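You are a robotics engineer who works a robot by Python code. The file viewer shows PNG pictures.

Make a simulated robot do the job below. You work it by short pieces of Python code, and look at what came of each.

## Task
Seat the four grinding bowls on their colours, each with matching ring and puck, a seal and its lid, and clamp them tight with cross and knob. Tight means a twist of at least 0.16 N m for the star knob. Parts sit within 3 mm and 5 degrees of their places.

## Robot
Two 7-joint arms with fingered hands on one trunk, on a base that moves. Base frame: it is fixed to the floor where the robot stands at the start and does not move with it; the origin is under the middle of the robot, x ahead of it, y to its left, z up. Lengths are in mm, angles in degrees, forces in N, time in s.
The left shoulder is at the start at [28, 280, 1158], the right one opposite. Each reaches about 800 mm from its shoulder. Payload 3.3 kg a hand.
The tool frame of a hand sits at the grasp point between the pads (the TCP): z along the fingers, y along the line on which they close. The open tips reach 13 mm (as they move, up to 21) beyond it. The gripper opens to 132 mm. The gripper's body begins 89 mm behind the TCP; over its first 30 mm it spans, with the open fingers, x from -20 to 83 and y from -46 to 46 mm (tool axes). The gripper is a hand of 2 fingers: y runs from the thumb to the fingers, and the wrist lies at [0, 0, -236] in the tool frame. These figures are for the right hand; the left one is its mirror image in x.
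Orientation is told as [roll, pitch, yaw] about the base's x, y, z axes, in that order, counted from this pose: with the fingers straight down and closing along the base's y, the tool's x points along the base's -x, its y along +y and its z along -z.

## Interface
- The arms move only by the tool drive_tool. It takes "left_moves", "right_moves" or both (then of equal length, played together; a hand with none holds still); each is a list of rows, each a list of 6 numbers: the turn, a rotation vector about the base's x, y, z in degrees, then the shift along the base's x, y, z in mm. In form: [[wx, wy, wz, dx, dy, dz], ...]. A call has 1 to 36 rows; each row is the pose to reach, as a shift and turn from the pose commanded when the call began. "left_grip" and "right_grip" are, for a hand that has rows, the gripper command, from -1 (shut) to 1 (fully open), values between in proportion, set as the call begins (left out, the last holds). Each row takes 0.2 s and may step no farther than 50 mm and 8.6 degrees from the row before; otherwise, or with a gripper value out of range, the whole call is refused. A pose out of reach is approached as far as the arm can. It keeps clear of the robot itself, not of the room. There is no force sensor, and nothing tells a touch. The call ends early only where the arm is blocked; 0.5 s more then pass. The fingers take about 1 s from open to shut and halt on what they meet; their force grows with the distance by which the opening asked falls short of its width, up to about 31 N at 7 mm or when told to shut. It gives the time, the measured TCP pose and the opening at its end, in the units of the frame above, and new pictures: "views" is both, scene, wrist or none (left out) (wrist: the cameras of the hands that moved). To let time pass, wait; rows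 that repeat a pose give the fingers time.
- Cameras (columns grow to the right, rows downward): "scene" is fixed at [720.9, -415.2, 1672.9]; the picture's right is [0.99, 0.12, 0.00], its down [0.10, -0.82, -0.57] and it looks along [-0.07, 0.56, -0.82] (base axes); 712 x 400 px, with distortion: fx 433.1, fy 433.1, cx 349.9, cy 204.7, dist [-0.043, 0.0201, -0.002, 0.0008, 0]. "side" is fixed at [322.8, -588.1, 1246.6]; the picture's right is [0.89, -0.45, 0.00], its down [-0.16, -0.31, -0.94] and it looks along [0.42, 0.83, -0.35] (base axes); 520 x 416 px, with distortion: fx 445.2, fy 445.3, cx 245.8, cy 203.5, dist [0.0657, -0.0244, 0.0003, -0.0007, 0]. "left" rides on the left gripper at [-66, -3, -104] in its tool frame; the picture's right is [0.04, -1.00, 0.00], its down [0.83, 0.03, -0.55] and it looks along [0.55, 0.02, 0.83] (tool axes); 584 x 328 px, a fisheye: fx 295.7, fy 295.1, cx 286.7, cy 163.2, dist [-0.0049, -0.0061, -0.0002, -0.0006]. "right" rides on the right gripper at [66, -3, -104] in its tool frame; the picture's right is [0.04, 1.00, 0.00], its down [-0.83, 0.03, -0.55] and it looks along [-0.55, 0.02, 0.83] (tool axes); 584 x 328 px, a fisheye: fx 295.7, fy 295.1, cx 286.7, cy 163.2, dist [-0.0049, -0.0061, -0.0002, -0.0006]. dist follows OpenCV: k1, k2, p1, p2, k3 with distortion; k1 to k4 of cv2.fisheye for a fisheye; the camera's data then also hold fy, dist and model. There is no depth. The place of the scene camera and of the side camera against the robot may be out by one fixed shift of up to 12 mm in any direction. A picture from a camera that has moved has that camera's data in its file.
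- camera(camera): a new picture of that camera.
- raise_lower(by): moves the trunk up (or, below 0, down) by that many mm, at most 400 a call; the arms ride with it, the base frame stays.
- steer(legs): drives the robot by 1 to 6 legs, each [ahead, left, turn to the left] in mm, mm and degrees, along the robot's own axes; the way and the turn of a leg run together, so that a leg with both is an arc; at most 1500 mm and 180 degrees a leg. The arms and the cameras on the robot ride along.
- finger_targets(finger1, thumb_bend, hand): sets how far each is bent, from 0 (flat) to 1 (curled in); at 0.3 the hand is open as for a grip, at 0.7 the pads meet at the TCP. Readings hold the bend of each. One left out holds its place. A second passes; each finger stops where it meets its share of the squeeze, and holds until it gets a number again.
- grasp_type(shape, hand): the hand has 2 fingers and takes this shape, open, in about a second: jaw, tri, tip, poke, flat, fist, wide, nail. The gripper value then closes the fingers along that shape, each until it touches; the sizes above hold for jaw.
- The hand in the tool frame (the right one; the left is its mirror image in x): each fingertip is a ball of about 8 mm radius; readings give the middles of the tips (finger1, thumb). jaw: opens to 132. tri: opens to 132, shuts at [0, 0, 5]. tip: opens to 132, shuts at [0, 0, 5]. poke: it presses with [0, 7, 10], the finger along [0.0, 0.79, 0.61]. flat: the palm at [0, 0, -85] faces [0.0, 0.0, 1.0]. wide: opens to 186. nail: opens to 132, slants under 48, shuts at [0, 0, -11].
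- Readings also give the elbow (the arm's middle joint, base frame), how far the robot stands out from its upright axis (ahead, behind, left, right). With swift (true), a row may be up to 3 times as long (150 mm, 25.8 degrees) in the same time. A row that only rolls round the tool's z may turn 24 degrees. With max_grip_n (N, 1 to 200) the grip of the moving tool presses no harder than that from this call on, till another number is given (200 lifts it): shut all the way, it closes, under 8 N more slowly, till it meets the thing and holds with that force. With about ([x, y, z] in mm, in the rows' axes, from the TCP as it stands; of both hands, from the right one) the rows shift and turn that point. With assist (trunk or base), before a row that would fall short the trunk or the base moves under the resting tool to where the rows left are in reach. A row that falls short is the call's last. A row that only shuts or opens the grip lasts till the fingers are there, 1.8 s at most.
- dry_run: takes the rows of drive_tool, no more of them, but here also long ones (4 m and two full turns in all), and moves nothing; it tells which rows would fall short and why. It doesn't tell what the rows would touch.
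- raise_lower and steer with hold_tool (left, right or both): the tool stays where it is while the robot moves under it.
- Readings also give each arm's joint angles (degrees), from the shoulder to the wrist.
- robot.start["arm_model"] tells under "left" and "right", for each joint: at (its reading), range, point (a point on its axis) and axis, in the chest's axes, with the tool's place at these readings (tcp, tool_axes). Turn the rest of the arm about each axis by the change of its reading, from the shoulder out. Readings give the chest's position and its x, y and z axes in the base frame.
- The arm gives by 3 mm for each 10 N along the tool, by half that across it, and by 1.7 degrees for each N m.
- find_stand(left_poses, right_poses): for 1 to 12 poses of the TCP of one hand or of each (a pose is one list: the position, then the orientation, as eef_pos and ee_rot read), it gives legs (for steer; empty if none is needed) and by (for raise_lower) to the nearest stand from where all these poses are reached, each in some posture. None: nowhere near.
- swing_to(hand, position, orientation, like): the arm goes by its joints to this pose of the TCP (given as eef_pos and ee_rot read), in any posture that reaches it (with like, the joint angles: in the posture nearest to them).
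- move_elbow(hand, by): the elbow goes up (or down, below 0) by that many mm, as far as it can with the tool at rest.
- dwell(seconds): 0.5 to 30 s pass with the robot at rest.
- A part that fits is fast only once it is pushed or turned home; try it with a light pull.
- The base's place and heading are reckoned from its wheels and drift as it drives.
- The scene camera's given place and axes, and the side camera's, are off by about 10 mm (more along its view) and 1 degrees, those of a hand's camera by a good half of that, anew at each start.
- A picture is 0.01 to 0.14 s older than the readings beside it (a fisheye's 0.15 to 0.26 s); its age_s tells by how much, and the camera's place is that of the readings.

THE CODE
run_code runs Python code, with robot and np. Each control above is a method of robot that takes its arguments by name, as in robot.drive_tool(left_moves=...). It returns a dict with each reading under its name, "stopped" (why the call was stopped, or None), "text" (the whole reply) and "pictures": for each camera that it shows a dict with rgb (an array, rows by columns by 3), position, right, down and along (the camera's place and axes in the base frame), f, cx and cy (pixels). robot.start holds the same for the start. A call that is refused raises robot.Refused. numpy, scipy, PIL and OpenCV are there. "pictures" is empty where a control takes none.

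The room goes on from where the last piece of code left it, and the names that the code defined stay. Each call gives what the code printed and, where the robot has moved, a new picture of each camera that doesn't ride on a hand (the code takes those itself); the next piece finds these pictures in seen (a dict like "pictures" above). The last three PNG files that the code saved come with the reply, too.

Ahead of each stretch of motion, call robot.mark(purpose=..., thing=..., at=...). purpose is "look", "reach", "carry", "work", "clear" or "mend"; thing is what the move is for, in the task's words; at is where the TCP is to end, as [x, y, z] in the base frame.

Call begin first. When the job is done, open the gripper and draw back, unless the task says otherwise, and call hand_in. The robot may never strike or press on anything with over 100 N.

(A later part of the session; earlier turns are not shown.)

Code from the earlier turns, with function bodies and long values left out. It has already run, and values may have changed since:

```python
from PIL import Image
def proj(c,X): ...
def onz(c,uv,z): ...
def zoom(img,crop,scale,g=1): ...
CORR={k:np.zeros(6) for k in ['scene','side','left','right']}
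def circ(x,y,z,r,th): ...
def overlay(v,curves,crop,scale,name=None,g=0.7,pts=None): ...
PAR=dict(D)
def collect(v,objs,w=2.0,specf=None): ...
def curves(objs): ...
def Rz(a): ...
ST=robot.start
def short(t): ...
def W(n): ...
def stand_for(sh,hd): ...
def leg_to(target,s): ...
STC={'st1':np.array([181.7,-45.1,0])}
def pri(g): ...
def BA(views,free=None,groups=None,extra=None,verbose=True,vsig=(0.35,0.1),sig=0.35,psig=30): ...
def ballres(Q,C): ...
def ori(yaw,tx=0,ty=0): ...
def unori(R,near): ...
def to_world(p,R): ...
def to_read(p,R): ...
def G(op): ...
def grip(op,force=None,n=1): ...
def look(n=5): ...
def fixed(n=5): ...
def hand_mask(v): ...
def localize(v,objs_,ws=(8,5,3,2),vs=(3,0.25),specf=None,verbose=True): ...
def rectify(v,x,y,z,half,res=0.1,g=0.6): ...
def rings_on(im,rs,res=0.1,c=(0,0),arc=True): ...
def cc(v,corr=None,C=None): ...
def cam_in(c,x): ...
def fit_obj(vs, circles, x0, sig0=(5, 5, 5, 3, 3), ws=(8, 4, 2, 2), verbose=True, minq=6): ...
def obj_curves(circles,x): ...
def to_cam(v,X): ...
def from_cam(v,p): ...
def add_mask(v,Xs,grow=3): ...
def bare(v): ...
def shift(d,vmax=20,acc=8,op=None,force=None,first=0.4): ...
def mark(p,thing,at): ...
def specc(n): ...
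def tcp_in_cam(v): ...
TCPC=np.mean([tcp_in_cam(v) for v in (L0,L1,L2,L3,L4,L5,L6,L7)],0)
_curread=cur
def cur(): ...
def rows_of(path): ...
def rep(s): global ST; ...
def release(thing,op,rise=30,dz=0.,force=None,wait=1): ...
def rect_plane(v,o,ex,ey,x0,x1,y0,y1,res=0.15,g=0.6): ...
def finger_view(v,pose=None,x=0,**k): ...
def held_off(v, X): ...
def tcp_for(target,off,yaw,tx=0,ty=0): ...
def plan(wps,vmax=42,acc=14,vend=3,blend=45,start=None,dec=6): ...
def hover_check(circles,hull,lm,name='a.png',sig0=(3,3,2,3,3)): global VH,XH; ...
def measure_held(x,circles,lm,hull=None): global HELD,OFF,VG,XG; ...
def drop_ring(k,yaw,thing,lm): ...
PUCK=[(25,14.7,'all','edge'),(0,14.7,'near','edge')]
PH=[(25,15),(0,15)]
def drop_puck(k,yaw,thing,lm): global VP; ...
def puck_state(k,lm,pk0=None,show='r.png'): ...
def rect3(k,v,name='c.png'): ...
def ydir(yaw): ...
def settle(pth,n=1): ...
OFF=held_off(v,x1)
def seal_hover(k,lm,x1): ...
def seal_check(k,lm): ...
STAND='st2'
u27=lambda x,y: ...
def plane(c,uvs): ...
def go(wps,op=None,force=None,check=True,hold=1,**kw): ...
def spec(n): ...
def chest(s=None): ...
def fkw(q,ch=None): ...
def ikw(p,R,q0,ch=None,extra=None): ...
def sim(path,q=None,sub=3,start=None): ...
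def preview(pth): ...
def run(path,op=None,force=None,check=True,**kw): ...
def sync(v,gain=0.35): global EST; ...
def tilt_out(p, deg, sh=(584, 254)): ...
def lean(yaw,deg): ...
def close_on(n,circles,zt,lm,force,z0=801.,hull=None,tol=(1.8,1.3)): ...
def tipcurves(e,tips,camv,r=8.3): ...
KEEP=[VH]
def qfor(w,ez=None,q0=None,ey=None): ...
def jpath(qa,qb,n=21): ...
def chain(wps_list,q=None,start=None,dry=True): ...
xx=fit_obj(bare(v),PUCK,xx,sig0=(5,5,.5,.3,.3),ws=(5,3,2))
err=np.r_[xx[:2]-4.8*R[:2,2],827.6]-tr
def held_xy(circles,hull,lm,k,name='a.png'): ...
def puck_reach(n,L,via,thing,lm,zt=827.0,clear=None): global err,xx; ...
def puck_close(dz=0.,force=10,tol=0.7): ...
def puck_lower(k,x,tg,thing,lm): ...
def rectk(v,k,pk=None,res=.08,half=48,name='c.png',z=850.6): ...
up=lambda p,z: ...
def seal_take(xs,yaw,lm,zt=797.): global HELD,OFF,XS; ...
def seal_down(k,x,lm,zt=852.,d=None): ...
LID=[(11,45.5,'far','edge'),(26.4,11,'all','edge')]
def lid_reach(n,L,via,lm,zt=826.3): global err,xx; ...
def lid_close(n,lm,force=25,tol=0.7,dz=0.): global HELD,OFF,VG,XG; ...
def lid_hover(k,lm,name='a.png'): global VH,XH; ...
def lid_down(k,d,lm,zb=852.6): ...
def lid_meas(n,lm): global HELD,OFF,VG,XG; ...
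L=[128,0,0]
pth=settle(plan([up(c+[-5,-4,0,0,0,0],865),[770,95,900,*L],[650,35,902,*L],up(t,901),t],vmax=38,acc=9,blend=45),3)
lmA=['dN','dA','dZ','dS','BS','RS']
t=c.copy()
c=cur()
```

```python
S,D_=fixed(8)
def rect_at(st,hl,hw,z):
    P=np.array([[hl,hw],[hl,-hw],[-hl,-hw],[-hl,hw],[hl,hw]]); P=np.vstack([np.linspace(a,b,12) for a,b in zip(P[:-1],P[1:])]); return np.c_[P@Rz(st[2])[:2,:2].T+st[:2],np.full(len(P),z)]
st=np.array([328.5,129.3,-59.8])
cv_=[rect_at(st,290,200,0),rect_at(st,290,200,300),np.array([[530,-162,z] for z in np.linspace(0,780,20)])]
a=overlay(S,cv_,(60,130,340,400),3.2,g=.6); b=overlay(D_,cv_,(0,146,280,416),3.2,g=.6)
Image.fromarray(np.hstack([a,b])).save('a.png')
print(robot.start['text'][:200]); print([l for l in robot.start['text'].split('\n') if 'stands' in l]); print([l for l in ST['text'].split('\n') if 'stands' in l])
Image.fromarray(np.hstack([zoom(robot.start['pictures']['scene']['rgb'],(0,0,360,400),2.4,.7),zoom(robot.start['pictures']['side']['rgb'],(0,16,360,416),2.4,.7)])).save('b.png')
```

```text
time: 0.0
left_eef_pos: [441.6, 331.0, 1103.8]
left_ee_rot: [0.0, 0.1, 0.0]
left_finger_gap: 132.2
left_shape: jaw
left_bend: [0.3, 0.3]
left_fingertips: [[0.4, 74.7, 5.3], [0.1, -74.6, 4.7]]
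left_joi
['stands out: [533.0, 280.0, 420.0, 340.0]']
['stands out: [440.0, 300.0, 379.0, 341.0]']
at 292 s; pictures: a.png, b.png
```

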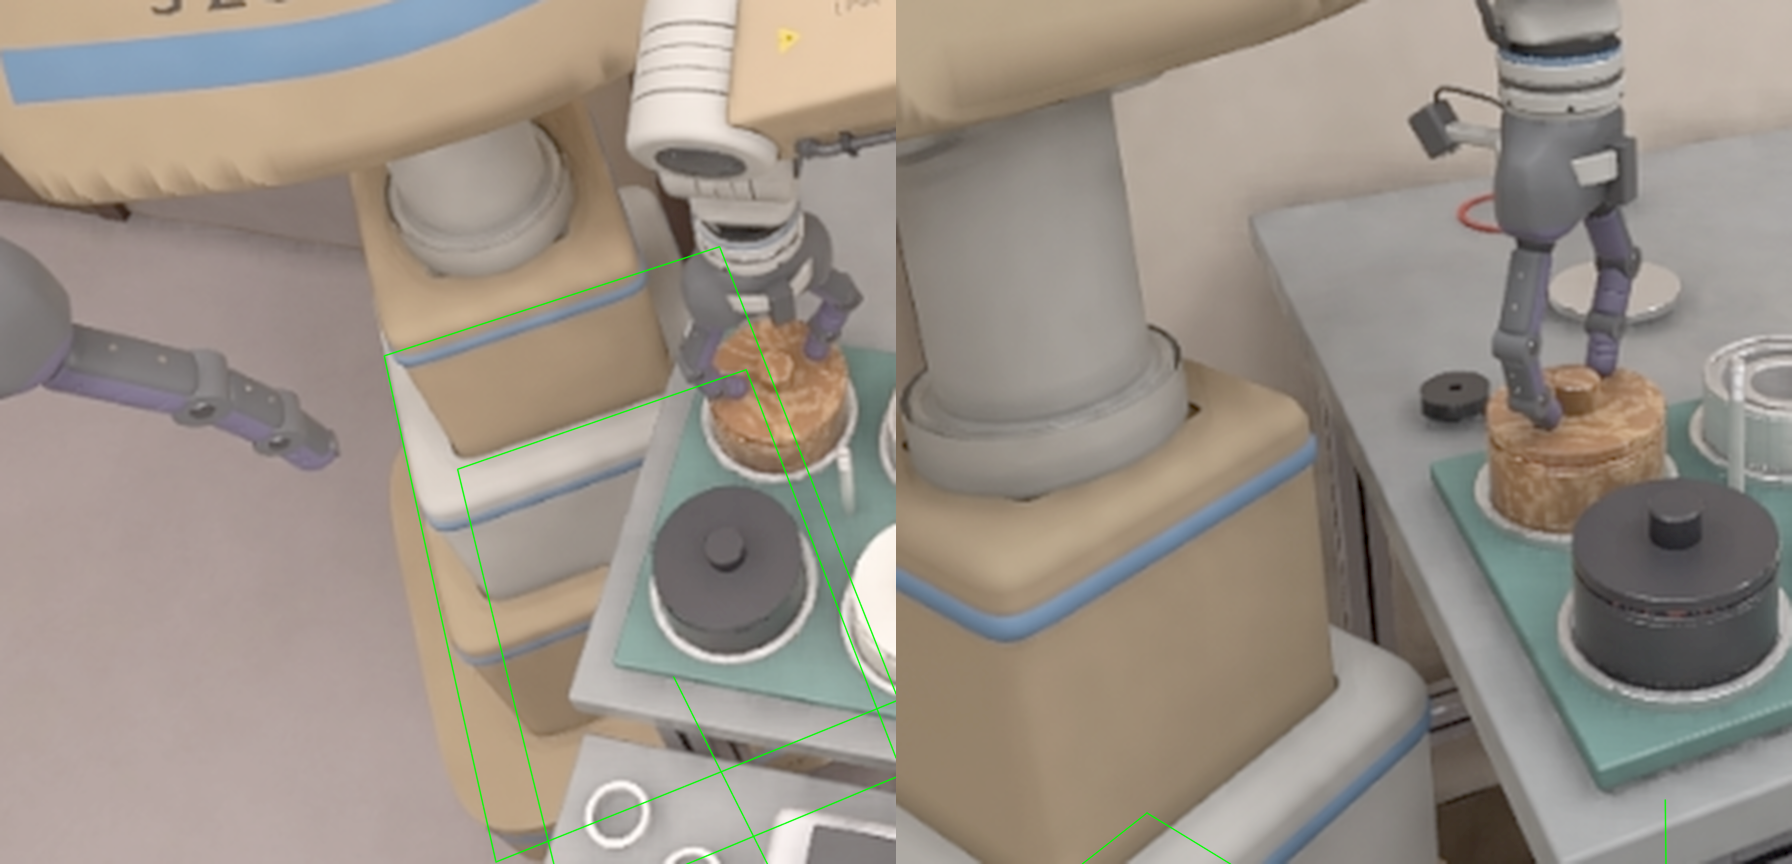

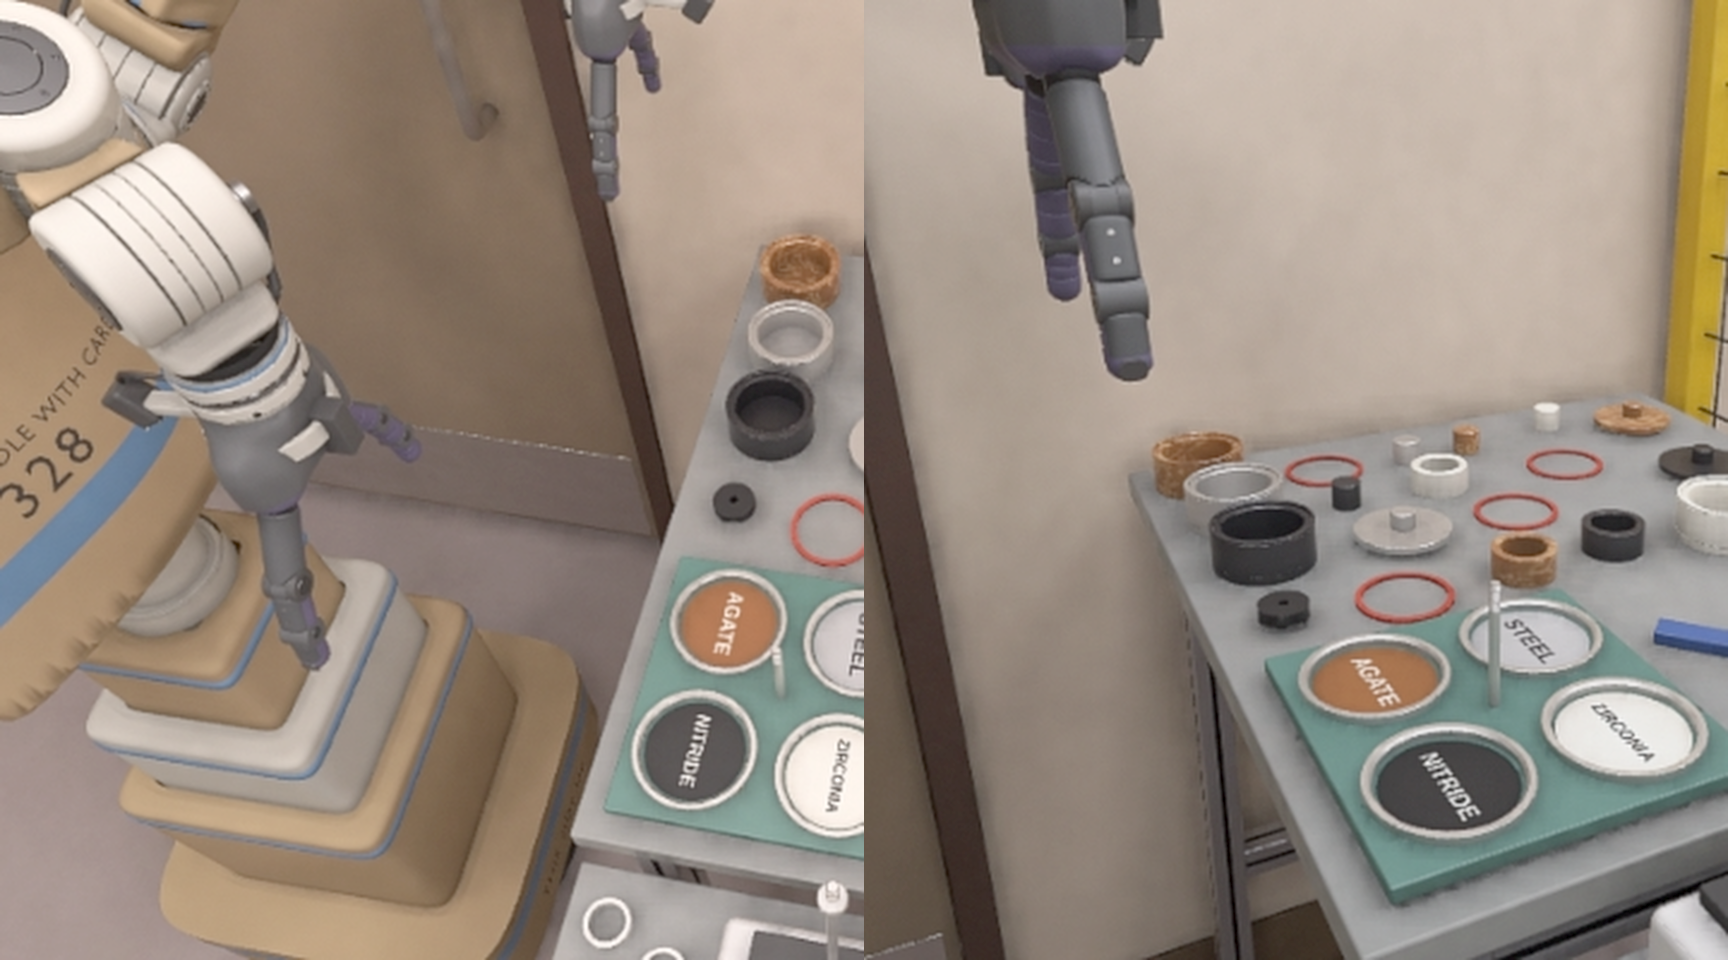

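```python
c_=cc(S)
for z in (150,200,250):
    print(z,onz(c_,np.array([[520,637],[572,665],[582,700],[520,900],[480,950],[300,925],[175,915],[162,890]])/2.4,z)[:,:2].round().tolist())
def base_clear(st,pt,hl=285,hw=240,r=70):
    d=np.abs(Rz(st[2])[:2,:2].T@(np.array(pt)-st[:2]))-[hl-r,hw-r]; return np.linalg.norm(np.maximum(d,0))+min(d.max(),0)-r
for sh,hd in (((385,75),-45),((375,65),-45),((375,65),-55),((370,60),-60),((380,70),-60),((365,165),-35.5),((584,254),-59.8),((390,50),-60),((380,40),-65)):
    st=np.array(stand_for(sh,hd)); print(sh,hd,st.round(),'leg',round(base_clear(st,(530,-162))),'leg2',round(base_clear(st,(525,-235))),{n:(round(np.linalg.norm(p-sh)),round(np.degrees(np.arctan2(*(p-sh)[::-1]))-hd)) for n,p in dict(knob=W('knob'),cross=np.array([857,-87]),pS=W('pS'),s4=W('s4')-[25,28],post=np.array([627,-49])).items()})
```

```text
150 [[114.0, 270.0], [212.0, 234.0], [244.0, 178.0], [239.0, -127.0], [205.0, -200.0], [-55.0, -206.0], [-236.0, -220.0], [-271.0, -191.0]]
200 [[135.0, 247.0], [229.0, 213.0], [260.0, 159.0], [255.0, -137.0], [222.0, -207.0], [-30.0, -213.0], [-204.0, -226.0], [-238.0, -198.0]]
250 [[155.0, 225.0], [246.0, 192.0], [276.0, 140.0], [271.0, -146.0], [239.0, -213.0], [-4.0, -219.0], [-173.0, -233.0], [-205.0, -205.0]]
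(385, 75) -45 [ 167. -103.  -45.] leg 24 leg2 61 {'knob': (177, 70), 'cross': (499, 26), 'pS': (522, 86), 's4': (431, 95), 'post': (272, 18)}
(375, 65) -45 [ 157. -113.  -45.] leg 32 leg2 61 {'knob': (190, 71), 'cross': (505, 27), 'pS': (536, 86), 's4': (445, 95), 'post': (277, 21)}
(375, 65) -55 [130. -73. -55.] leg 68 leg2 87 {'knob': (190, 81), 'cross': (505, 37), 'pS': (536, 96), 's4': (445, 105), 'post': (277, 31)}
(370, 60) -60 [114. -56. -60.] leg 92 leg2 105 {'knob': (197, 87), 'cross': (509, 43), 'pS': (544, 101), 's4': (452, 110), 'post': (279, 37)}
(380, 70) -60 [124. -46. -60.] leg 83 leg2 101 {'knob': (183, 85), 'cross': (502, 42), 'pS': (529, 101), 's4': (438, 110), 'post': (274, 34)}
(365, 165) -35.5 [180. -47. -36.] leg 67 leg2 106 {'knob': (181, 30), 'cross': (553, 8), 'pS': (485, 67), 's4': (382, 74), 'post': (338, -4)}
(584, 254) -59.8 [328. 137. -60.] leg 75 leg2 136 {'knob': (112, -50), 'cross': (437, 8), 'pS': (255, 100), 's4': (170, 122), 'post': (306, -22)}
(390, 50) -60 [134. -66. -60.] leg 72 leg2 83 {'knob': (184, 92), 'cross': (487, 44), 'pS': (536, 104), 's4': (447, 112), 'post': (257, 37)}
(380, 40) -65 [114. -53. -65.] leg 101 leg2 106 {'knob': (198, 98), 'cross': (494, 50), 'pS': (550, 109), 's4': (461, 117), 'post': (263, 45)}
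at 292 s; pictures: none, as the robot has not moved
```

```python
def virt(st_new,wps):
    x,y,h=ST['robot x, y, heading']; dR=Rz(h-st_new[2]); out=[]
    for w in wps:
        w=np.r_[w,np.zeros(6-len(w))]; p=dR@(w[:3]-[st_new[0],st_new[1],0])+[x,y,0]; tt=dR@[w[4],w[5],0]; out.append(np.r_[p,w[3]+h-st_new[2],tt[:2]])
    return np.array(out)
def vtest(st,name,wps):
    V=virt(st,wps); pre=np.array([up(cur(),905),[790,90,890,120,0,0]]); P=plan(list(pre)+list(V),blend=1); o=sim(P)
    idx=[np.argmin(np.linalg.norm(P[:,:3]-w[:3],axis=1)+np.abs(P[:,3]-w[3])) for w in V]
    print(name,short(robot.dry_run(left_moves=rows_of(np.vstack([pre,V])))['text']),'simerr',o[:,-1].max().round(1))
    for i in idx: print('    ',o[i,:7].round().astype(int).tolist())
st=np.array(stand_for((380,68),-50)); print(st, base_clear(st,(530,-162)))
B=W('BS'); s0=[790,90,890,120]
vtest(st,'pS',[s0,[*W('pS'),860,*lean(221,10)],[*W('pS'),827,*lean(221,10)],[*W('pS'),865,*lean(221,10)],[*B,900,*lean(200,10)],[*B,864,*lean(200,10)]])
vtest(st,'s4',[s0,[*(W('s4')+38.5*ydir(170)),850,170],[*(W('s4')+38.5*ydir(170)),797,170],[*(W('s4')+38.5*ydir(170)),850,170],[*(B+38.5*ydir(230)),885,230],[*(B+38.5*ydir(230)),852,230]])
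vtest(st,'knob',[s0,[640,140,900,200],[*W('knob'),850,220],[*W('knob'),820,220],[*W('knob'),850,220],[620,110,920,230],[627,-49,940,240],[627,-49,905,240],[627,-49,905,100],[627,-49,905,-60]])
vtest(st,'cross',[s0,[857,-87,860,170],[857,-87,815,170],[857,-87,860,170],[800,-80,935,170],[627,-49,935,178],[627,-49,890,178]])
```

```text
[147.50950286 -90.5312863  -50.        ] 45.1863085278716
pS ok simerr 334.9
     [105, 81, -130, 84, -64, 5, -7]
     [120, 105, -146, 39, -57, 11, 33]
     [163, 110, -129, 4, -58, -29, -19]
     [120, 105, -146, 39, -57, 11, 33]
     [163, 106, -145, 4, -83, -12, -7]
     [163, 106, -145, 4, -83, -12, -7]
s4 ok simerr 0.0
     [105, 81, -130, 82, -64, 6, -9]
     [106, 120, -129, 60, -64, 6, -16]
     [118, 118, -145, 51, -58, 8, -19]
     [106, 120, -129, 60, -64, 6, -16]
     [110, 67, -142, 101, -56, 1, 131]
     [103, 64, -142, 98, -49, 0, 131]
knob row 12 j5, 7  0.0/49.0 simerr 0.0
     [105, 81, -130, 82, -64, 6, -9]
     [110, 112, -122, 123, -82, -14, 82]
     [108, 122, -139, 135, -71, -30, 102]
     [111, 123, -146, 131, -67, -33, 97]
     [108, 122, -139, 135, -71, -30, 102]
     [108, 103, -120, 133, -84, -11, 132]
     [107, 71, -121, 129, -75, -5, 164]
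     [101, 66, -123, 123, -68, -9, 158]
     [104, 65, -128, 124, -65, -9, 22]
     [109, 63, -135, 123, -61, -8, -135]
cross ok simerr 123.4
     [105, 81, -130, 82, -64, 6, -8]
     [81, 35, -131, 25, -58, 36, 42]
     [74, 29, -145, 16, -42, 49, 58]
     [81, 35, -131, 25, -58, 36, 42]
     [84, 26, -141, 11, -79, 55, 30]
     [74, 24, -141, 11, -79, 66, 36]
     [70, 20, -141, 11, -79, 63, 40]
at 292 s; pictures: scene, side
```

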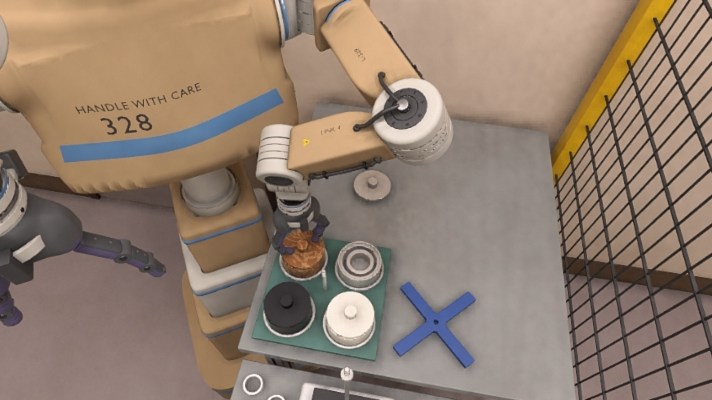

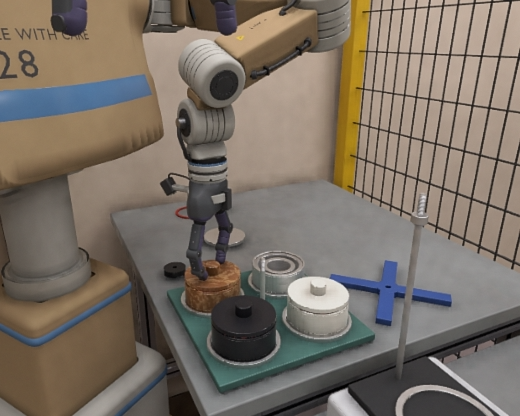

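```python
st=np.array(stand_for((385,66),-52)); print(st.round(1), base_clear(st,(530,-162)))
c=cur(); t=np.array([785,110,895,95,0,0.])
mark('clear','agate lid',t)
pth=plan([up(c,910),[670,45,908,115,0,0],t],blend=30,dec=10); preview(pth); run(pth,op=54)
S,D_=fixed(8)
for k in 'NZA': fit_obj([S,D_],LID,[*W('L'+k),853.2,0,0],sig0=(3,3,3,3,3),ws=(3,2,2))
tgt=np.r_[to_read(np.r_[st[:2],0],np.eye(3))[0][:2],st[2]]; leg=leg_to(tgt,ST); print(tgt,leg)
x0,y0,h0=ST['robot x, y, heading']
for u in np.linspace(0,1,6):
    a=np.radians(leg[2]*u); V=np.array([[np.sin(a),-(1-np.cos(a))],[1-np.cos(a),np.sin(a)]])/np.radians(leg[2]); p=np.array([x0,y0])+Rz(h0)[:2,:2]@V@leg[:2]; print(p.round(),round(base_clear(np.r_[p,h0+leg[2]*u],(530,-162))),end=' | ')
```

```text
[147.1 -84.3 -52. ] 47.26631506641873
elbow y max 269.0 end q [100, 68, -127, 130, -65, -15, 32] elbow [ 872.  269. 1291.] err 0.0 | ok
t 294.8 stop None gap 54.0 tips [[0.4, 35.1, 6.0], [0.0, -37.1, 4.6]] q [99, 68, -125, 130, -66, -14, 32] elbow [873, 268, 1286]
  rows 10 cmd [785. 110. 895.  95.   0.   0.] read-cmd [ 1.  -1.1  1.2 -0.3 -0.1  0.1]
obj [ 563.29 -107.33  852.86    1.12   -0.04] sd [0.43 0.73 0.77 0.95 1.06] n [22, 14, 24, 9] med 0.14
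obj [ 688.37 -110.93  853.31    1.11    0.08] sd [0.56 0.72 0.81 1.03 1.03] n [23, 16, 25, 10] med 0.2
obj [569.06  17.31 853.01   0.48   0.36] sd [0.6  1.06 0.93 1.09 1.38] n [20, 14, 15, 12] med 0.19
[146.47529446 -83.77238724 -52.        ] [75.28572542882452, -269.1498277765947, 7.799999999999996]
[327. 129.] 69 | [289.  89.] 55 | [251.  47.] 43 | [215.   4.] 32 | [180. -39.] 29 | [146. -84.] 48 |
at 295 s; pictures: scene, side
```

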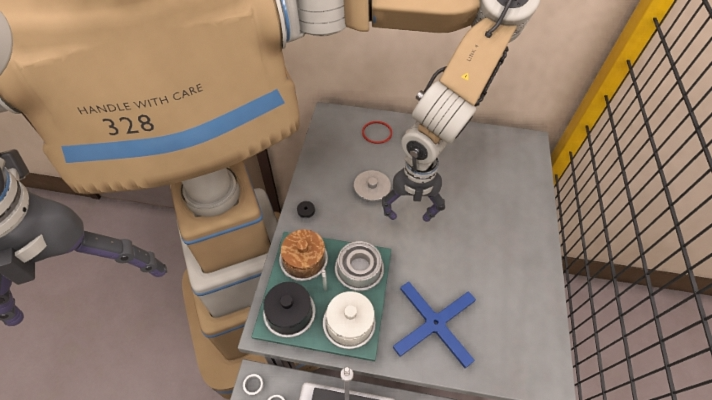

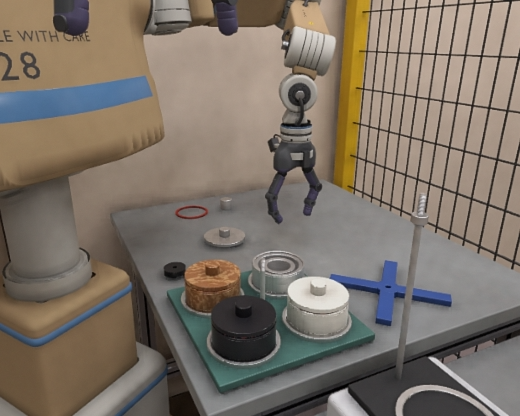

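```python
S,D_=fixed(12); S_3,D_3=S,D_
def both(k,curv,half=42,sc=9.):
    ims=[]
    for u in(S,D_):
        q=proj(cc(u),[*W('B'+k),850])[0].round().astype(int); ims.append(overlay(u,curv,(q[0]-half,q[1]-half,q[0]+half,q[1]+half),sc,g=1.6 if k=='Z' else .7))
    return np.hstack(ims)
Image.fromarray(both('Z',[])).save('a.png')
Image.fromarray(both('Z',obj_curves(LID,np.r_[W('BZ'),853.3,0,0])+[circ(*W('BZ'),823,45.3,np.linspace(0,2*np.pi,73))])).save('b.png')
for k in 'ZNA':
    print(k); 
    for u in (S,D_): fit_obj([u],LID,[*W('B'+k),853.2,0,0],sig0=(3,3,.1,.1,.1),ws=(3,2,2))
```

```text
Z
obj [ 688.36 -110.81  853.2     0.      0.  ] sd [0.67 0.68 0.1  0.1  0.1 ] n [23, 16] med 0.26
obj [ 688.47 -110.47  853.21    0.     -0.  ] sd [0.72 0.78 0.1  0.1  0.1 ] n [25, 11] med 0.19
N
obj [ 563.25 -107.47  853.2     0.      0.  ] sd [0.59 0.63 0.1  0.1  0.1 ] n [22, 15] med 0.12
obj [ 563.16 -107.39  853.2     0.     -0.  ] sd [0.61 0.85 0.1  0.1  0.1 ] n [25, 9] med 0.23
A
obj [569.09  17.09 853.2    0.     0.  ] sd [0.71 0.85 0.1  0.1  0.1 ] n [20, 15] med 0.24
obj [568.67  16.83 853.2    0.    -0.  ] sd [0.96 1.12 0.1  0.1  0.1 ] n [17, 12] med 0.32
at 295 s; pictures: a.png, b.png
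```

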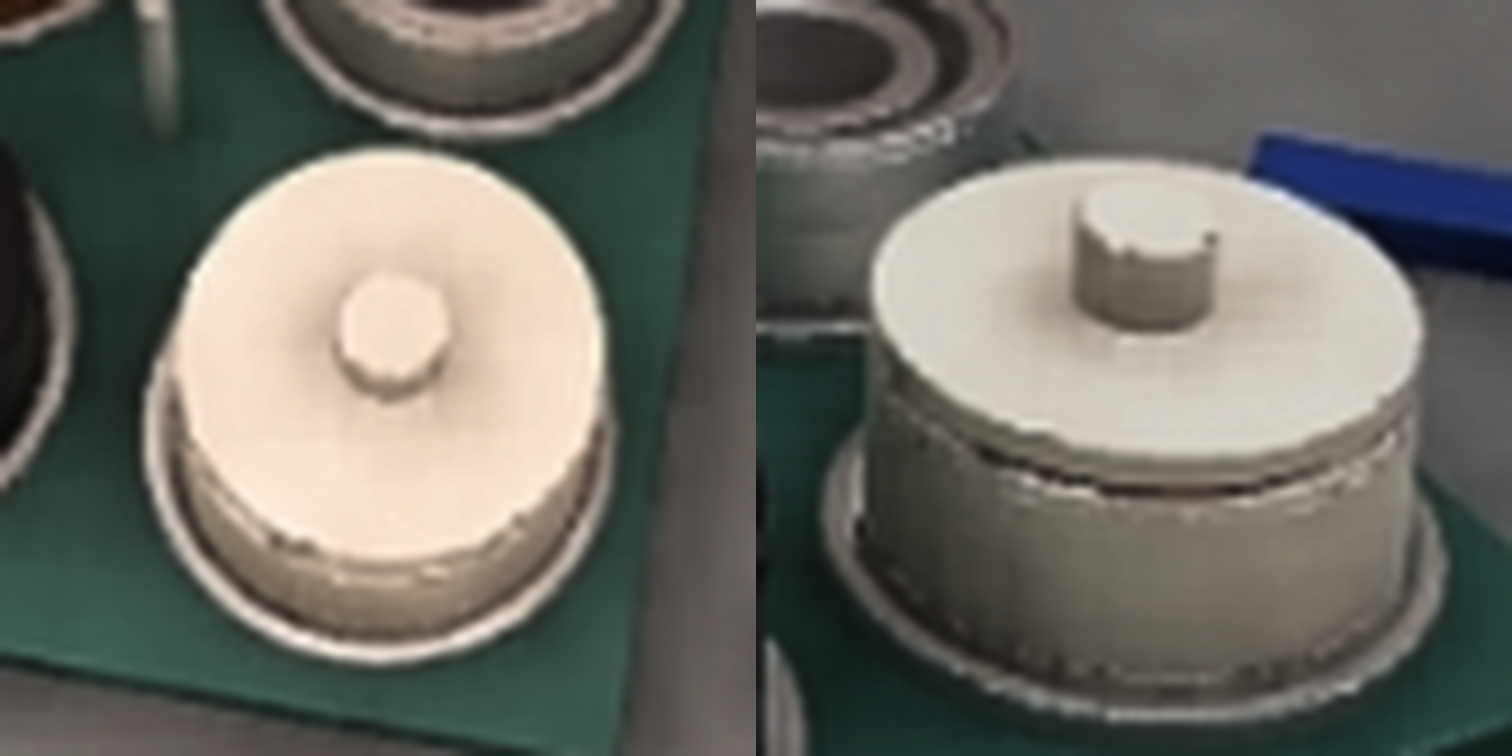

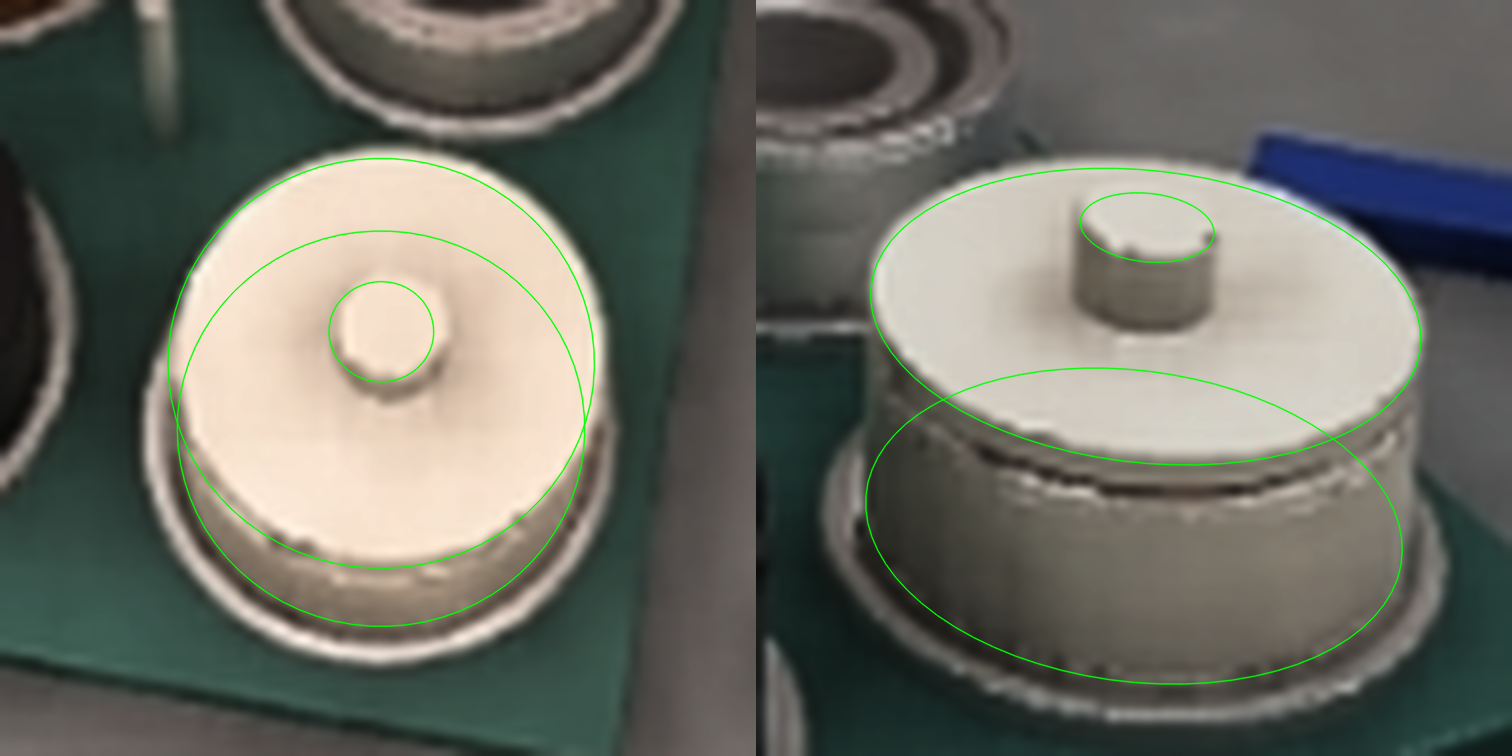

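```python
def leg_path(s0,leg,n=6):
    out=[]
    for u in np.linspace(0,1,n):
        a=np.radians(leg[2]*u); V=np.eye(2)*u if abs(leg[2])<1e-6 else np.array([[np.sin(a),-(1-np.cos(a))],[1-np.cos(a),np.sin(a)]])/np.radians(leg[2]); out.append(np.r_[s0[:2]+Rz(s0[2])[:2,:2]@V@leg[:2],s0[2]+leg[2]*u])
    return np.array(out)
s0=np.array(ST['robot x, y, heading']); l1=[15.,-205.,0.]; p1=leg_path(s0,l1); l2=leg_to(tgt,{'robot x, y, heading':list(p1[-1])}); p2=leg_path(p1[-1],l2)
print(l2,[round(base_clear(p,(530,-162))) for p in np.vstack([p1,p2])])
mark('reach','steel puck',np.r_[W('pS'),827])
e0=cur(); s=robot.steer(legs=[l1,l2],hold_tool='left'); rep(s); print(s['robot x, y, heading'],s['left_eef_pos'],s['left_ee_rot'],s['stopped']); print(s['text'][:300])
```

```text
[74.26280611206265, -63.44551211593816, 7.799999999999996] [69, 66, 63, 60, 59, 69, 69, 64, 59, 54, 51, 48]
t 301.7 stop None gap 54.0 tips [[0.4, 35.1, 6.0], [0.0, -37.1, 4.6]] q [99, 90, -119, 87, -70, 1, -36] elbow [634, 237, 1272]
[157.7, -78.0, -51.6] [783.9, 116.1, 897.2] [-0.3, 0.1, 95.1] None
time: 301.7
left_eef_pos: [783.9, 116.1, 897.2]
left_ee_rot: [-0.3, 0.1, 95.1]
left_finger_gap: 54.0
left_shape: jaw
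left_bend: [0.53, 0.53]
left_fingertips: [[0.4, 35.1, 6.0], [0.0, -37.1, 4.6]]
left_joint angles: [99.1, 89.7, -118.7, 87.1, -69.5, 0.7, -35.7]
left_elbow: [633.7, 237.4, 1271.6]
righ
at 302 s; pictures: scene, side
```

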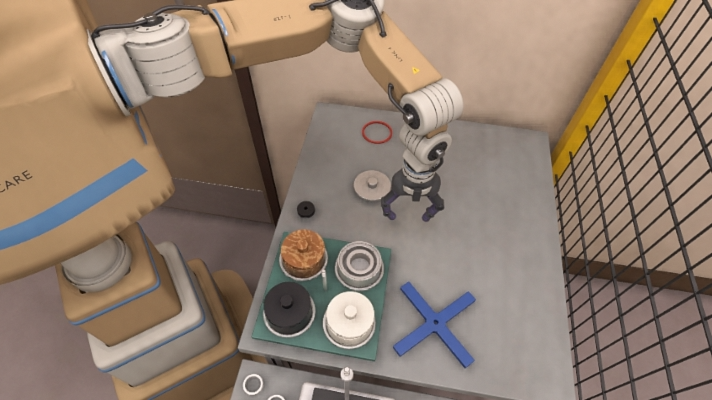

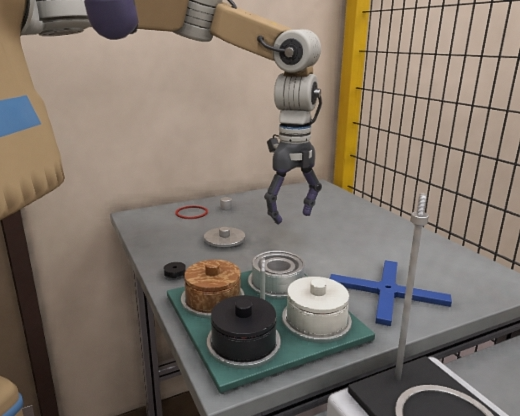

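```python
STC['st3']=np.array([157.7,-78.,0]); CORR['st3']=CORR['st2'].copy(); CORR['st3'][3:]=0; STAND='st3'; EST=_curread(); print(EST)
v=look(); lm3=['BS','RS','dS','dZ','dN','dA','knob']
localize(v,lm3,ws=(12,8,5,3,2),vs=(8,.5)); print(from_cam(v,TCPC)); overlay(v,curves(lm3),(0,0,584,328),2.7,'a.png');
```

```text
[785.44721376 116.13516618 896.76349886  95.1002618   -0.07293489  -0.30770182]
loc e [-0.34  5.94  2.89 -0.12  0.43 -0.21] world shift [-0.04 -6.55  0.88]
[783.96560135 108.40687924 895.59383608]
at 302 s; pictures: a.png
```

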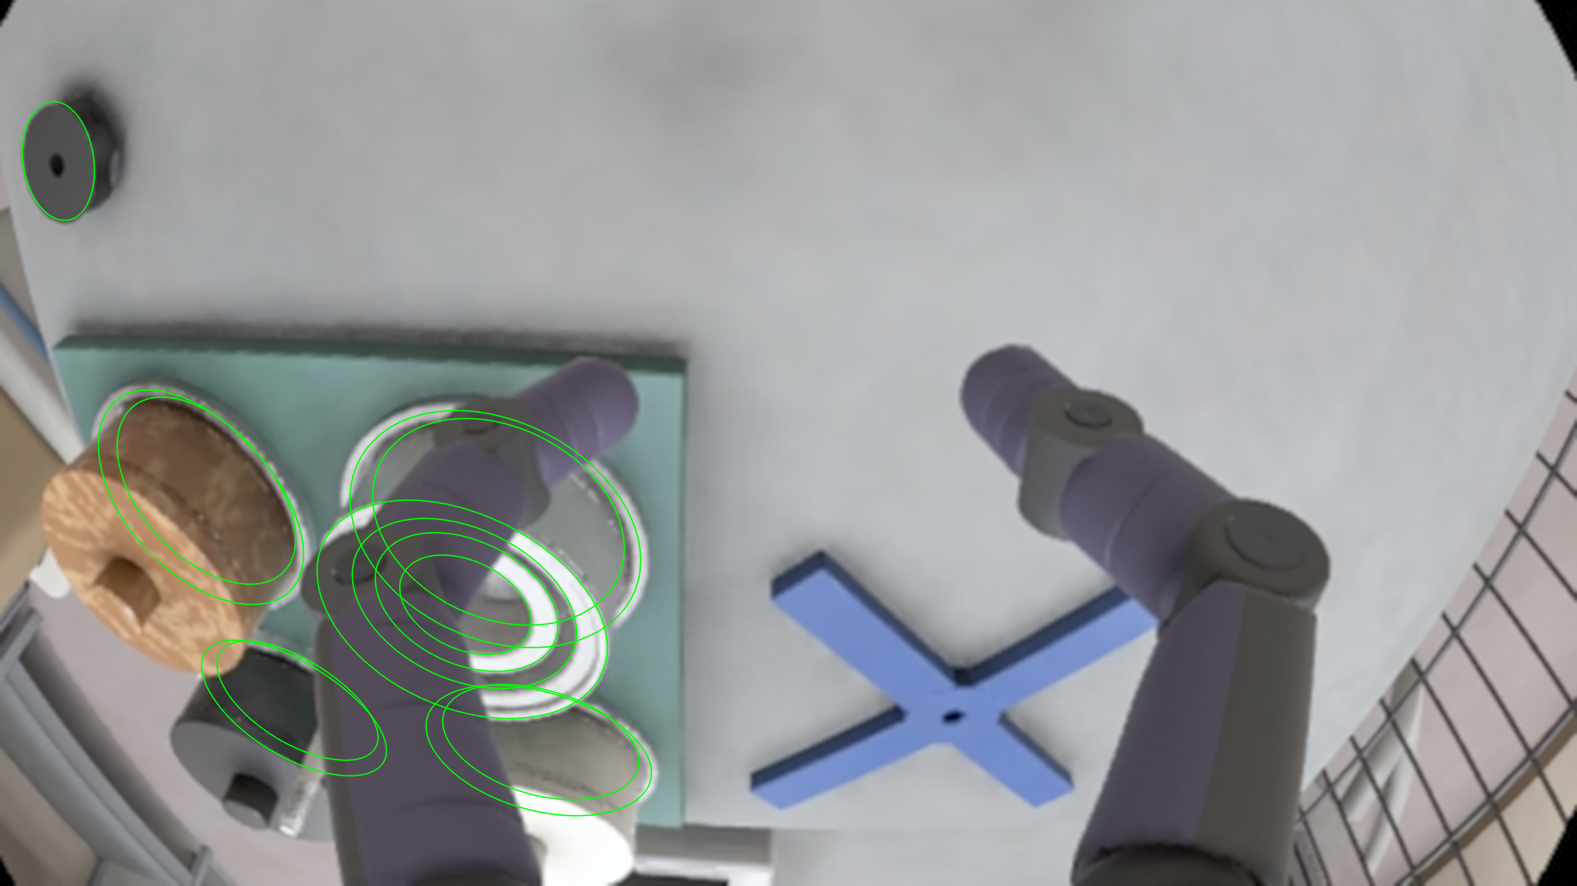

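```python
print(pri('st3'))
v['e']=np.zeros(6); CORR['st3'][:3]+=[-1.0,-7.3,0]
for w in (5,3,2):
    collect(v,lm3,w=w); BA([v],free=[],groups=['st3'],vsig=(0.7,0.15),verbose=(w==2))
EST=_curread(); print(EST.round(2)); V3=[v]
S,D_=fixed(8); ims=[]
for u in (S,D_):
    q=proj(cc(u),EST[:3])[0].round().astype(int); ims.append(overlay(u,tipcurves(EST,ST['left_fingertips'],u),(q[0]-40,q[1]-40,q[0]+40,q[1]+25),9.5))
Image.fromarray(np.hstack(ims)).save('a.png')
```

```text
[8.  8.  0.7 0.1 0.1 0.8]
med err [0.29]
st3 [-0.8  -2.34  0.21  0.03 -0.   -0.36] [1.05 2.09 0.62 0.09 0.08 0.21]
view e [[-0.01, 0.13, -0.16, -0.04, 0.08, 0.05]]
[784.31 109.78 897.56  94.74  -0.04  -0.31]
at 302 s; pictures: a.png
```

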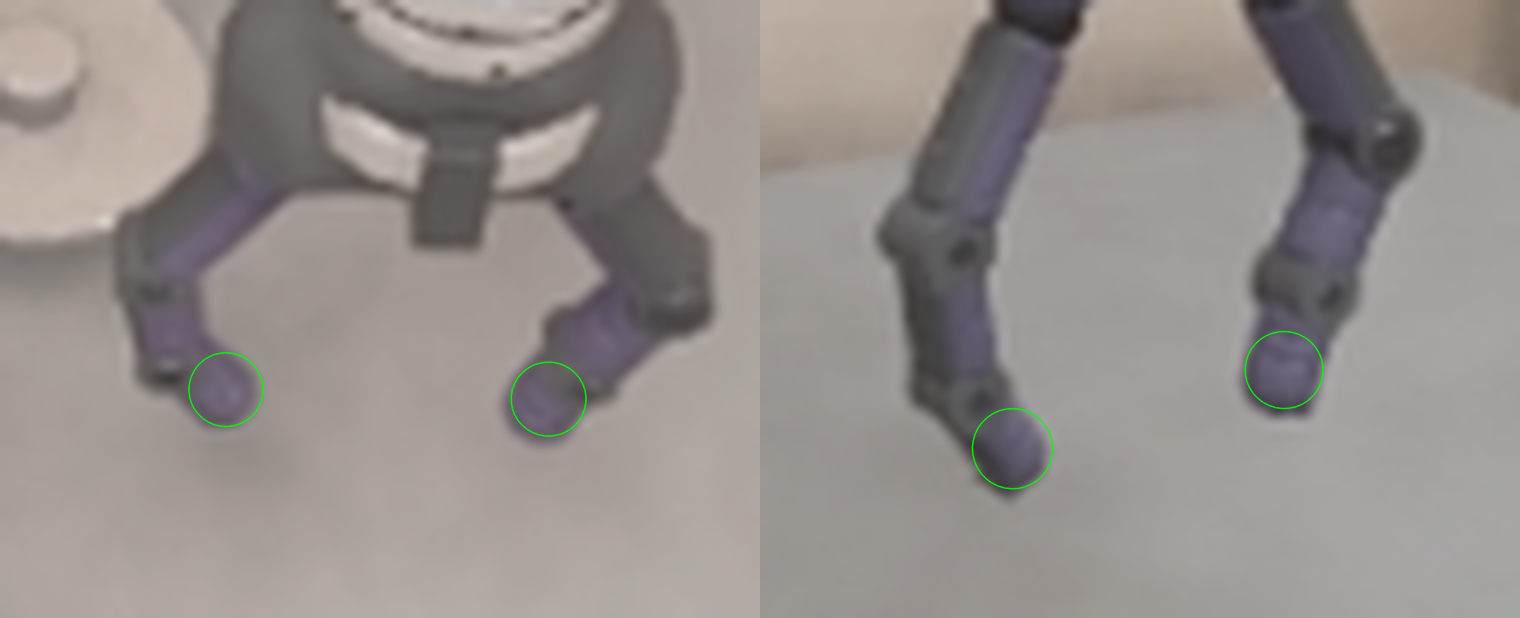

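```python
L=lean(45,-14); lm=['s4','lS']
puck_reach('pS',L,[[782,260,885,*lean(68,-9)]],'steel puck',lm,zt=826.3)
```

```text
elbow y max 320.0 end q [112, 112, -147, 52, -45, 5, -132] elbow [ 557.  313. 1227.] err 0.0 | ok
t 305.3 stop None gap 54.0 tips [[0.4, 35.1, 6.0], [0.0, -37.1, 4.6]] q [116, 114, -146, 51, -48, 2, -136] elbow [553, 311, 1221]
  rows 15 cmd [777.5 418.  826.3  45.    9.9  -9.9] read-cmd [ 0.9 -0.9 -2.9 -0.1 -0.1 -0.2]
loc e [ 0.47 -1.49  1.16 -0.04 -0.02 -0.01] world shift [ 1.06  0.35 -1.59]
cam-est [ 1.1 -0.8 -3. ] read-est [ 0.9 -0.9 -2.9]
obj [778.36 418.95 800.9   -0.02   0.02] sd [0.18 0.2  0.41 0.29 0.28] n [62, 11] med 0.27
[778.5 417.2 823.4] [-1.   0.9  2.9] [ 0.   1.4 -0. ]
at 305 s; pictures: scene, side, a.png
```

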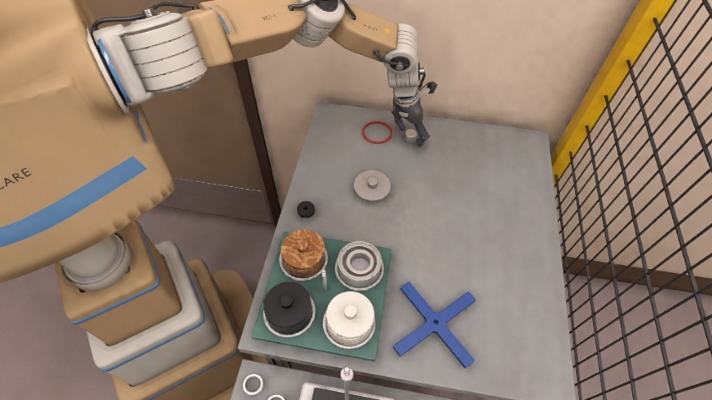

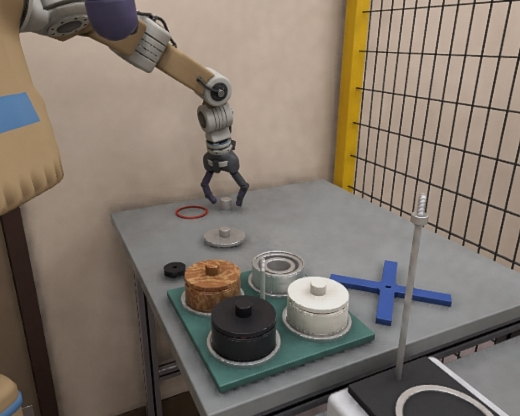

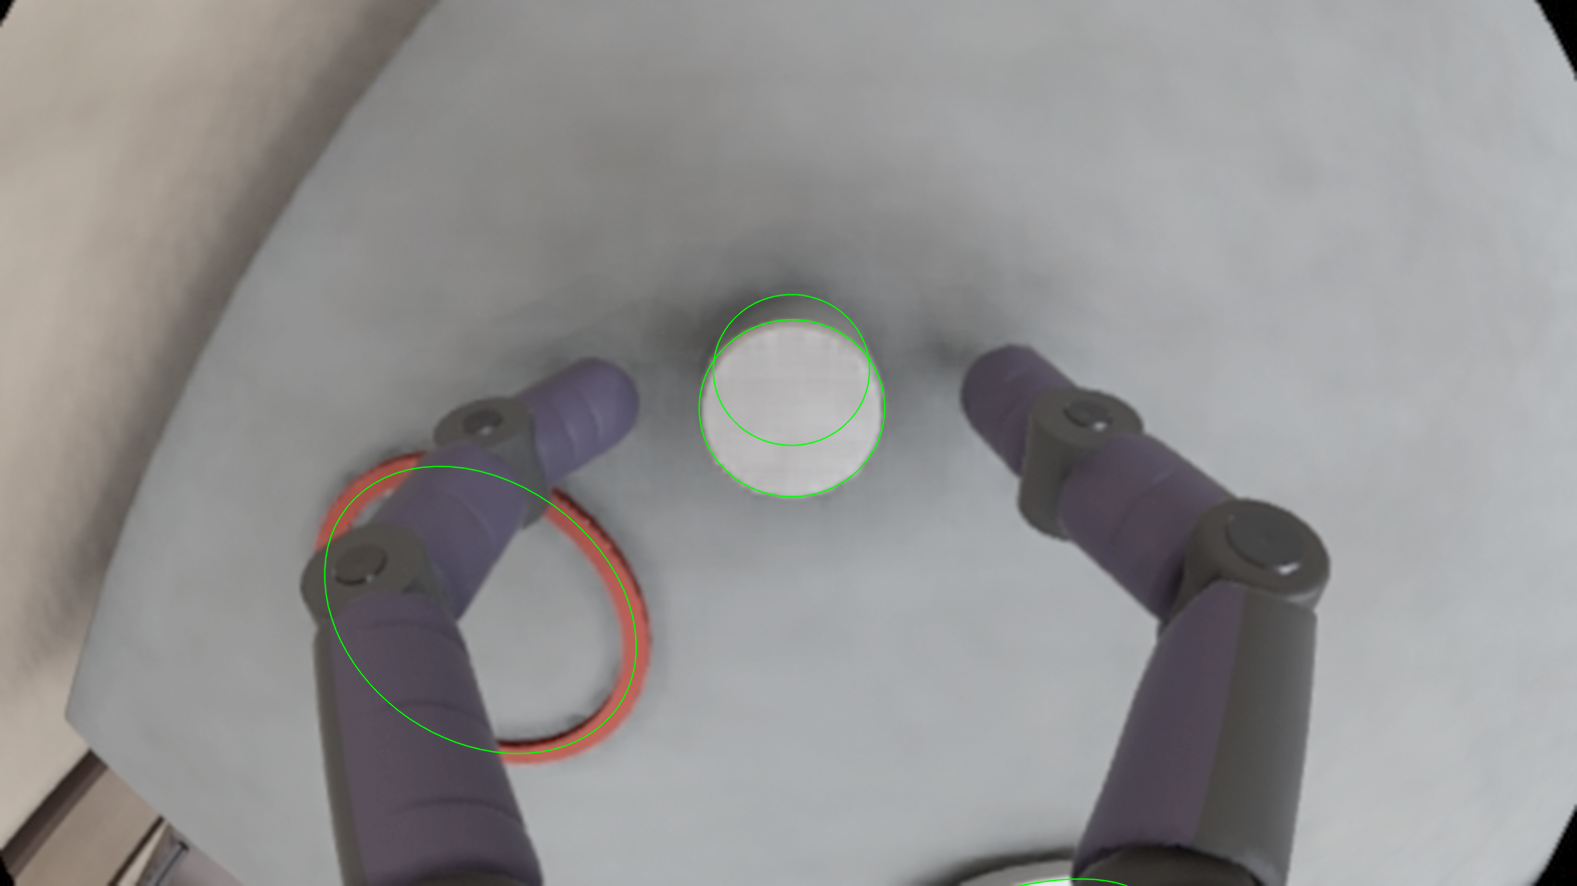

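```python
c=cur(); c[:2]+=0.7*err[:2]; c[2]+=3.2; run(np.array([c]),check=False)
grip(0,force=11)
if ST['left_finger_gap']>29: s=robot.dwell(seconds=0.8); rep(s)
measure_held(xx,PUCK,lm,PH)
R=ori(*EST[3:]); ball=from_cam(VG,TCPC)+R@np.mean(ST['left_fingertips'],0); print('ball mid - puck',(ball-XG[:3]).round(2), 'along tool x', (R[:2,0]/np.linalg.norm(R[:2,0]))@(ball-XG[:3])[:2]); V3.append(VG)
```

```text
t 305.8 stop None gap 54.0 tips [[0.4, 35.1, 6.0], [0.0, -37.1, 4.6]] q [114, 114, -144, 52, -48, 2, -136] elbow [550, 312, 1224]
  rows 1 cmd [777.2 418.4 829.1  45.    9.9  -9.9] read-cmd [-0.7 -1.4 -1.1 -0.2 -0.1 -0.2]
t 307.5 stop None gap 25.8 tips [[0.1, 19.8, 4.7], [-0.3, -21.1, 3.8]] q [115, 114, -144, 52, -48, 2, -136] elbow [550, 312, 1224]
loc e [ 0.66 -1.36  0.27 -0.03 -0.01 -0.01] world shift [ 1.32  0.33 -0.71]
cam-est [ 0.9 -1.  -0.9] read-est [-0.1 -0.5 -1. ]
obj [778.99 418.56 801.1   -0.05   0.05] sd [0.18 0.21 0.43 0.28 0.28] n [38, 19] med 0.25
OFF [ 5.09  0.15 26.68]
ball mid - puck [ 0.29 -0.84 23.02] along tool x 0.38840184650706244
at 308 s; pictures: scene, side, g.png
```

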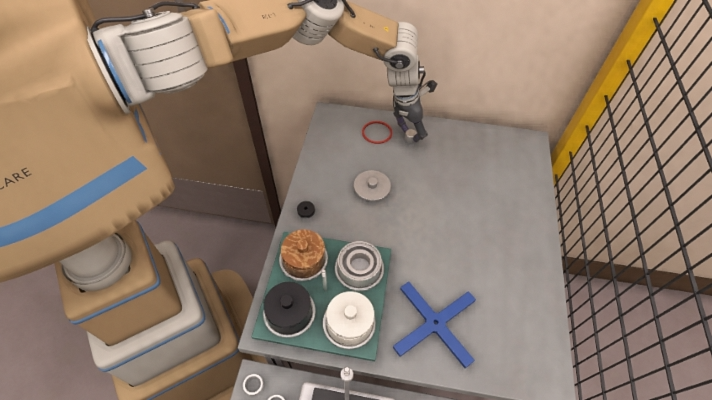

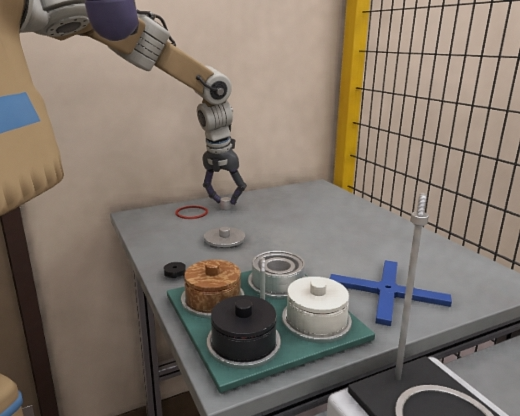

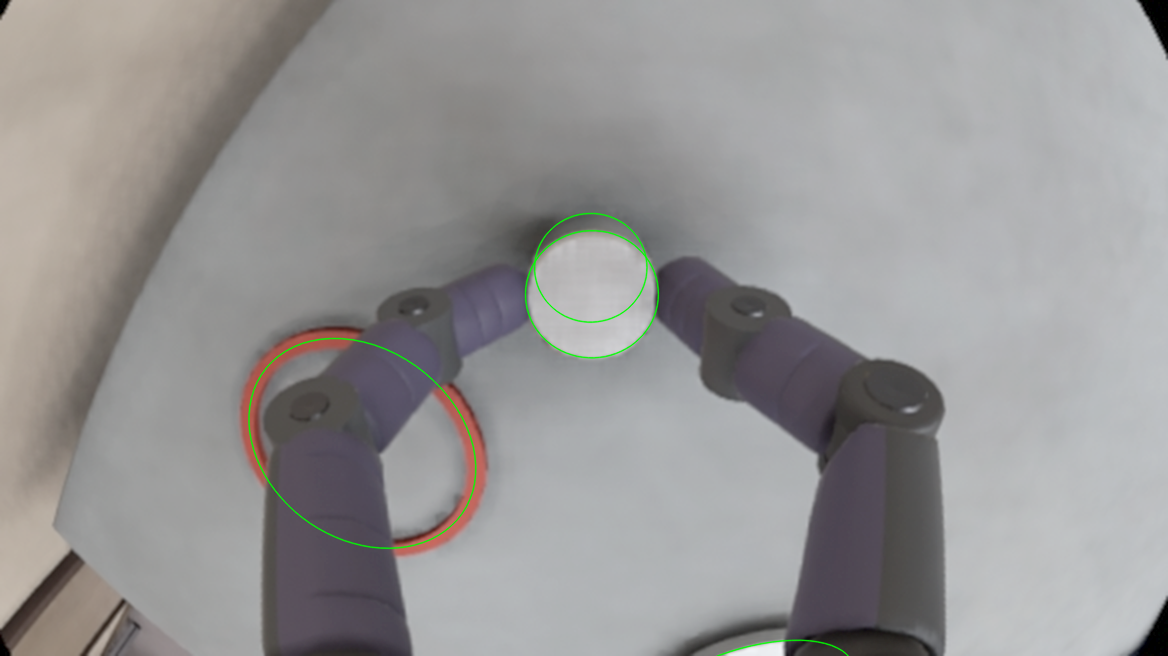

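```python
L2=lean(72,-14); c=cur(); tg=(W('BS')+W('RS'))/2
t=tcp_for([*tg,861],OFF,*L2); print(t)
pth=settle(plan([up(c+[-3,-4,0,0,0,0],868),[730,130,898,*lean(64,-14)],up(t,900),t],vmax=36,acc=8,blend=40),3)
o=preview(pth)
mark('carry','steel puck',np.r_[t[:2],864]); run(pth)
print('gap',ST['left_finger_gap'])
lm=['BS','dS','dA','dZ','dN','RS','knob']
x=hover_check(PUCK,PH,lm); print('puck-bowl',(x[:2]-tg).round(2)); KEEP.append(VH); V3.append(VH)
```

```text
[691.32845109   8.70609177 888.11635295  72.          13.31479123  -4.32623792]
elbow y max 336.0 end q [100, 62, -131, 111, -72, -9, -9] elbow [ 680.  112. 1294.] err 0.0 | ok
t 312.4 stop None gap 25.6 tips [[0.1, 19.8, 4.7], [-0.3, -21.1, 3.8]] q [95, 65, -122, 110, -76, -11, -11] elbow [677, 120, 1282]
  rows 21 cmd [691.3   8.7 888.1  72.   13.3  -4.3] read-cmd [ 0.  -0.6 -1.2 -0.2 -0.3  0.2]
gap 25.6
loc e [ 1.04  1.2   0.87 -0.1   0.24 -0.07] world shift [ 0.49 -1.69 -0.42]
cam-est [-0.9 -0.9 -1.3] read-est [ 0.  -0.6 -1.2]
pred [690.57   9.22 859.71   0.     0.  ]
obj [690.6    8.83 858.64   2.24   0.05] sd [0.26 0.26 0.78 0.59 0.79] n [36, 20] med 0.14
puck-bowl [-1.06 -1.37]
at 312 s; pictures: scene, side, a.png
```

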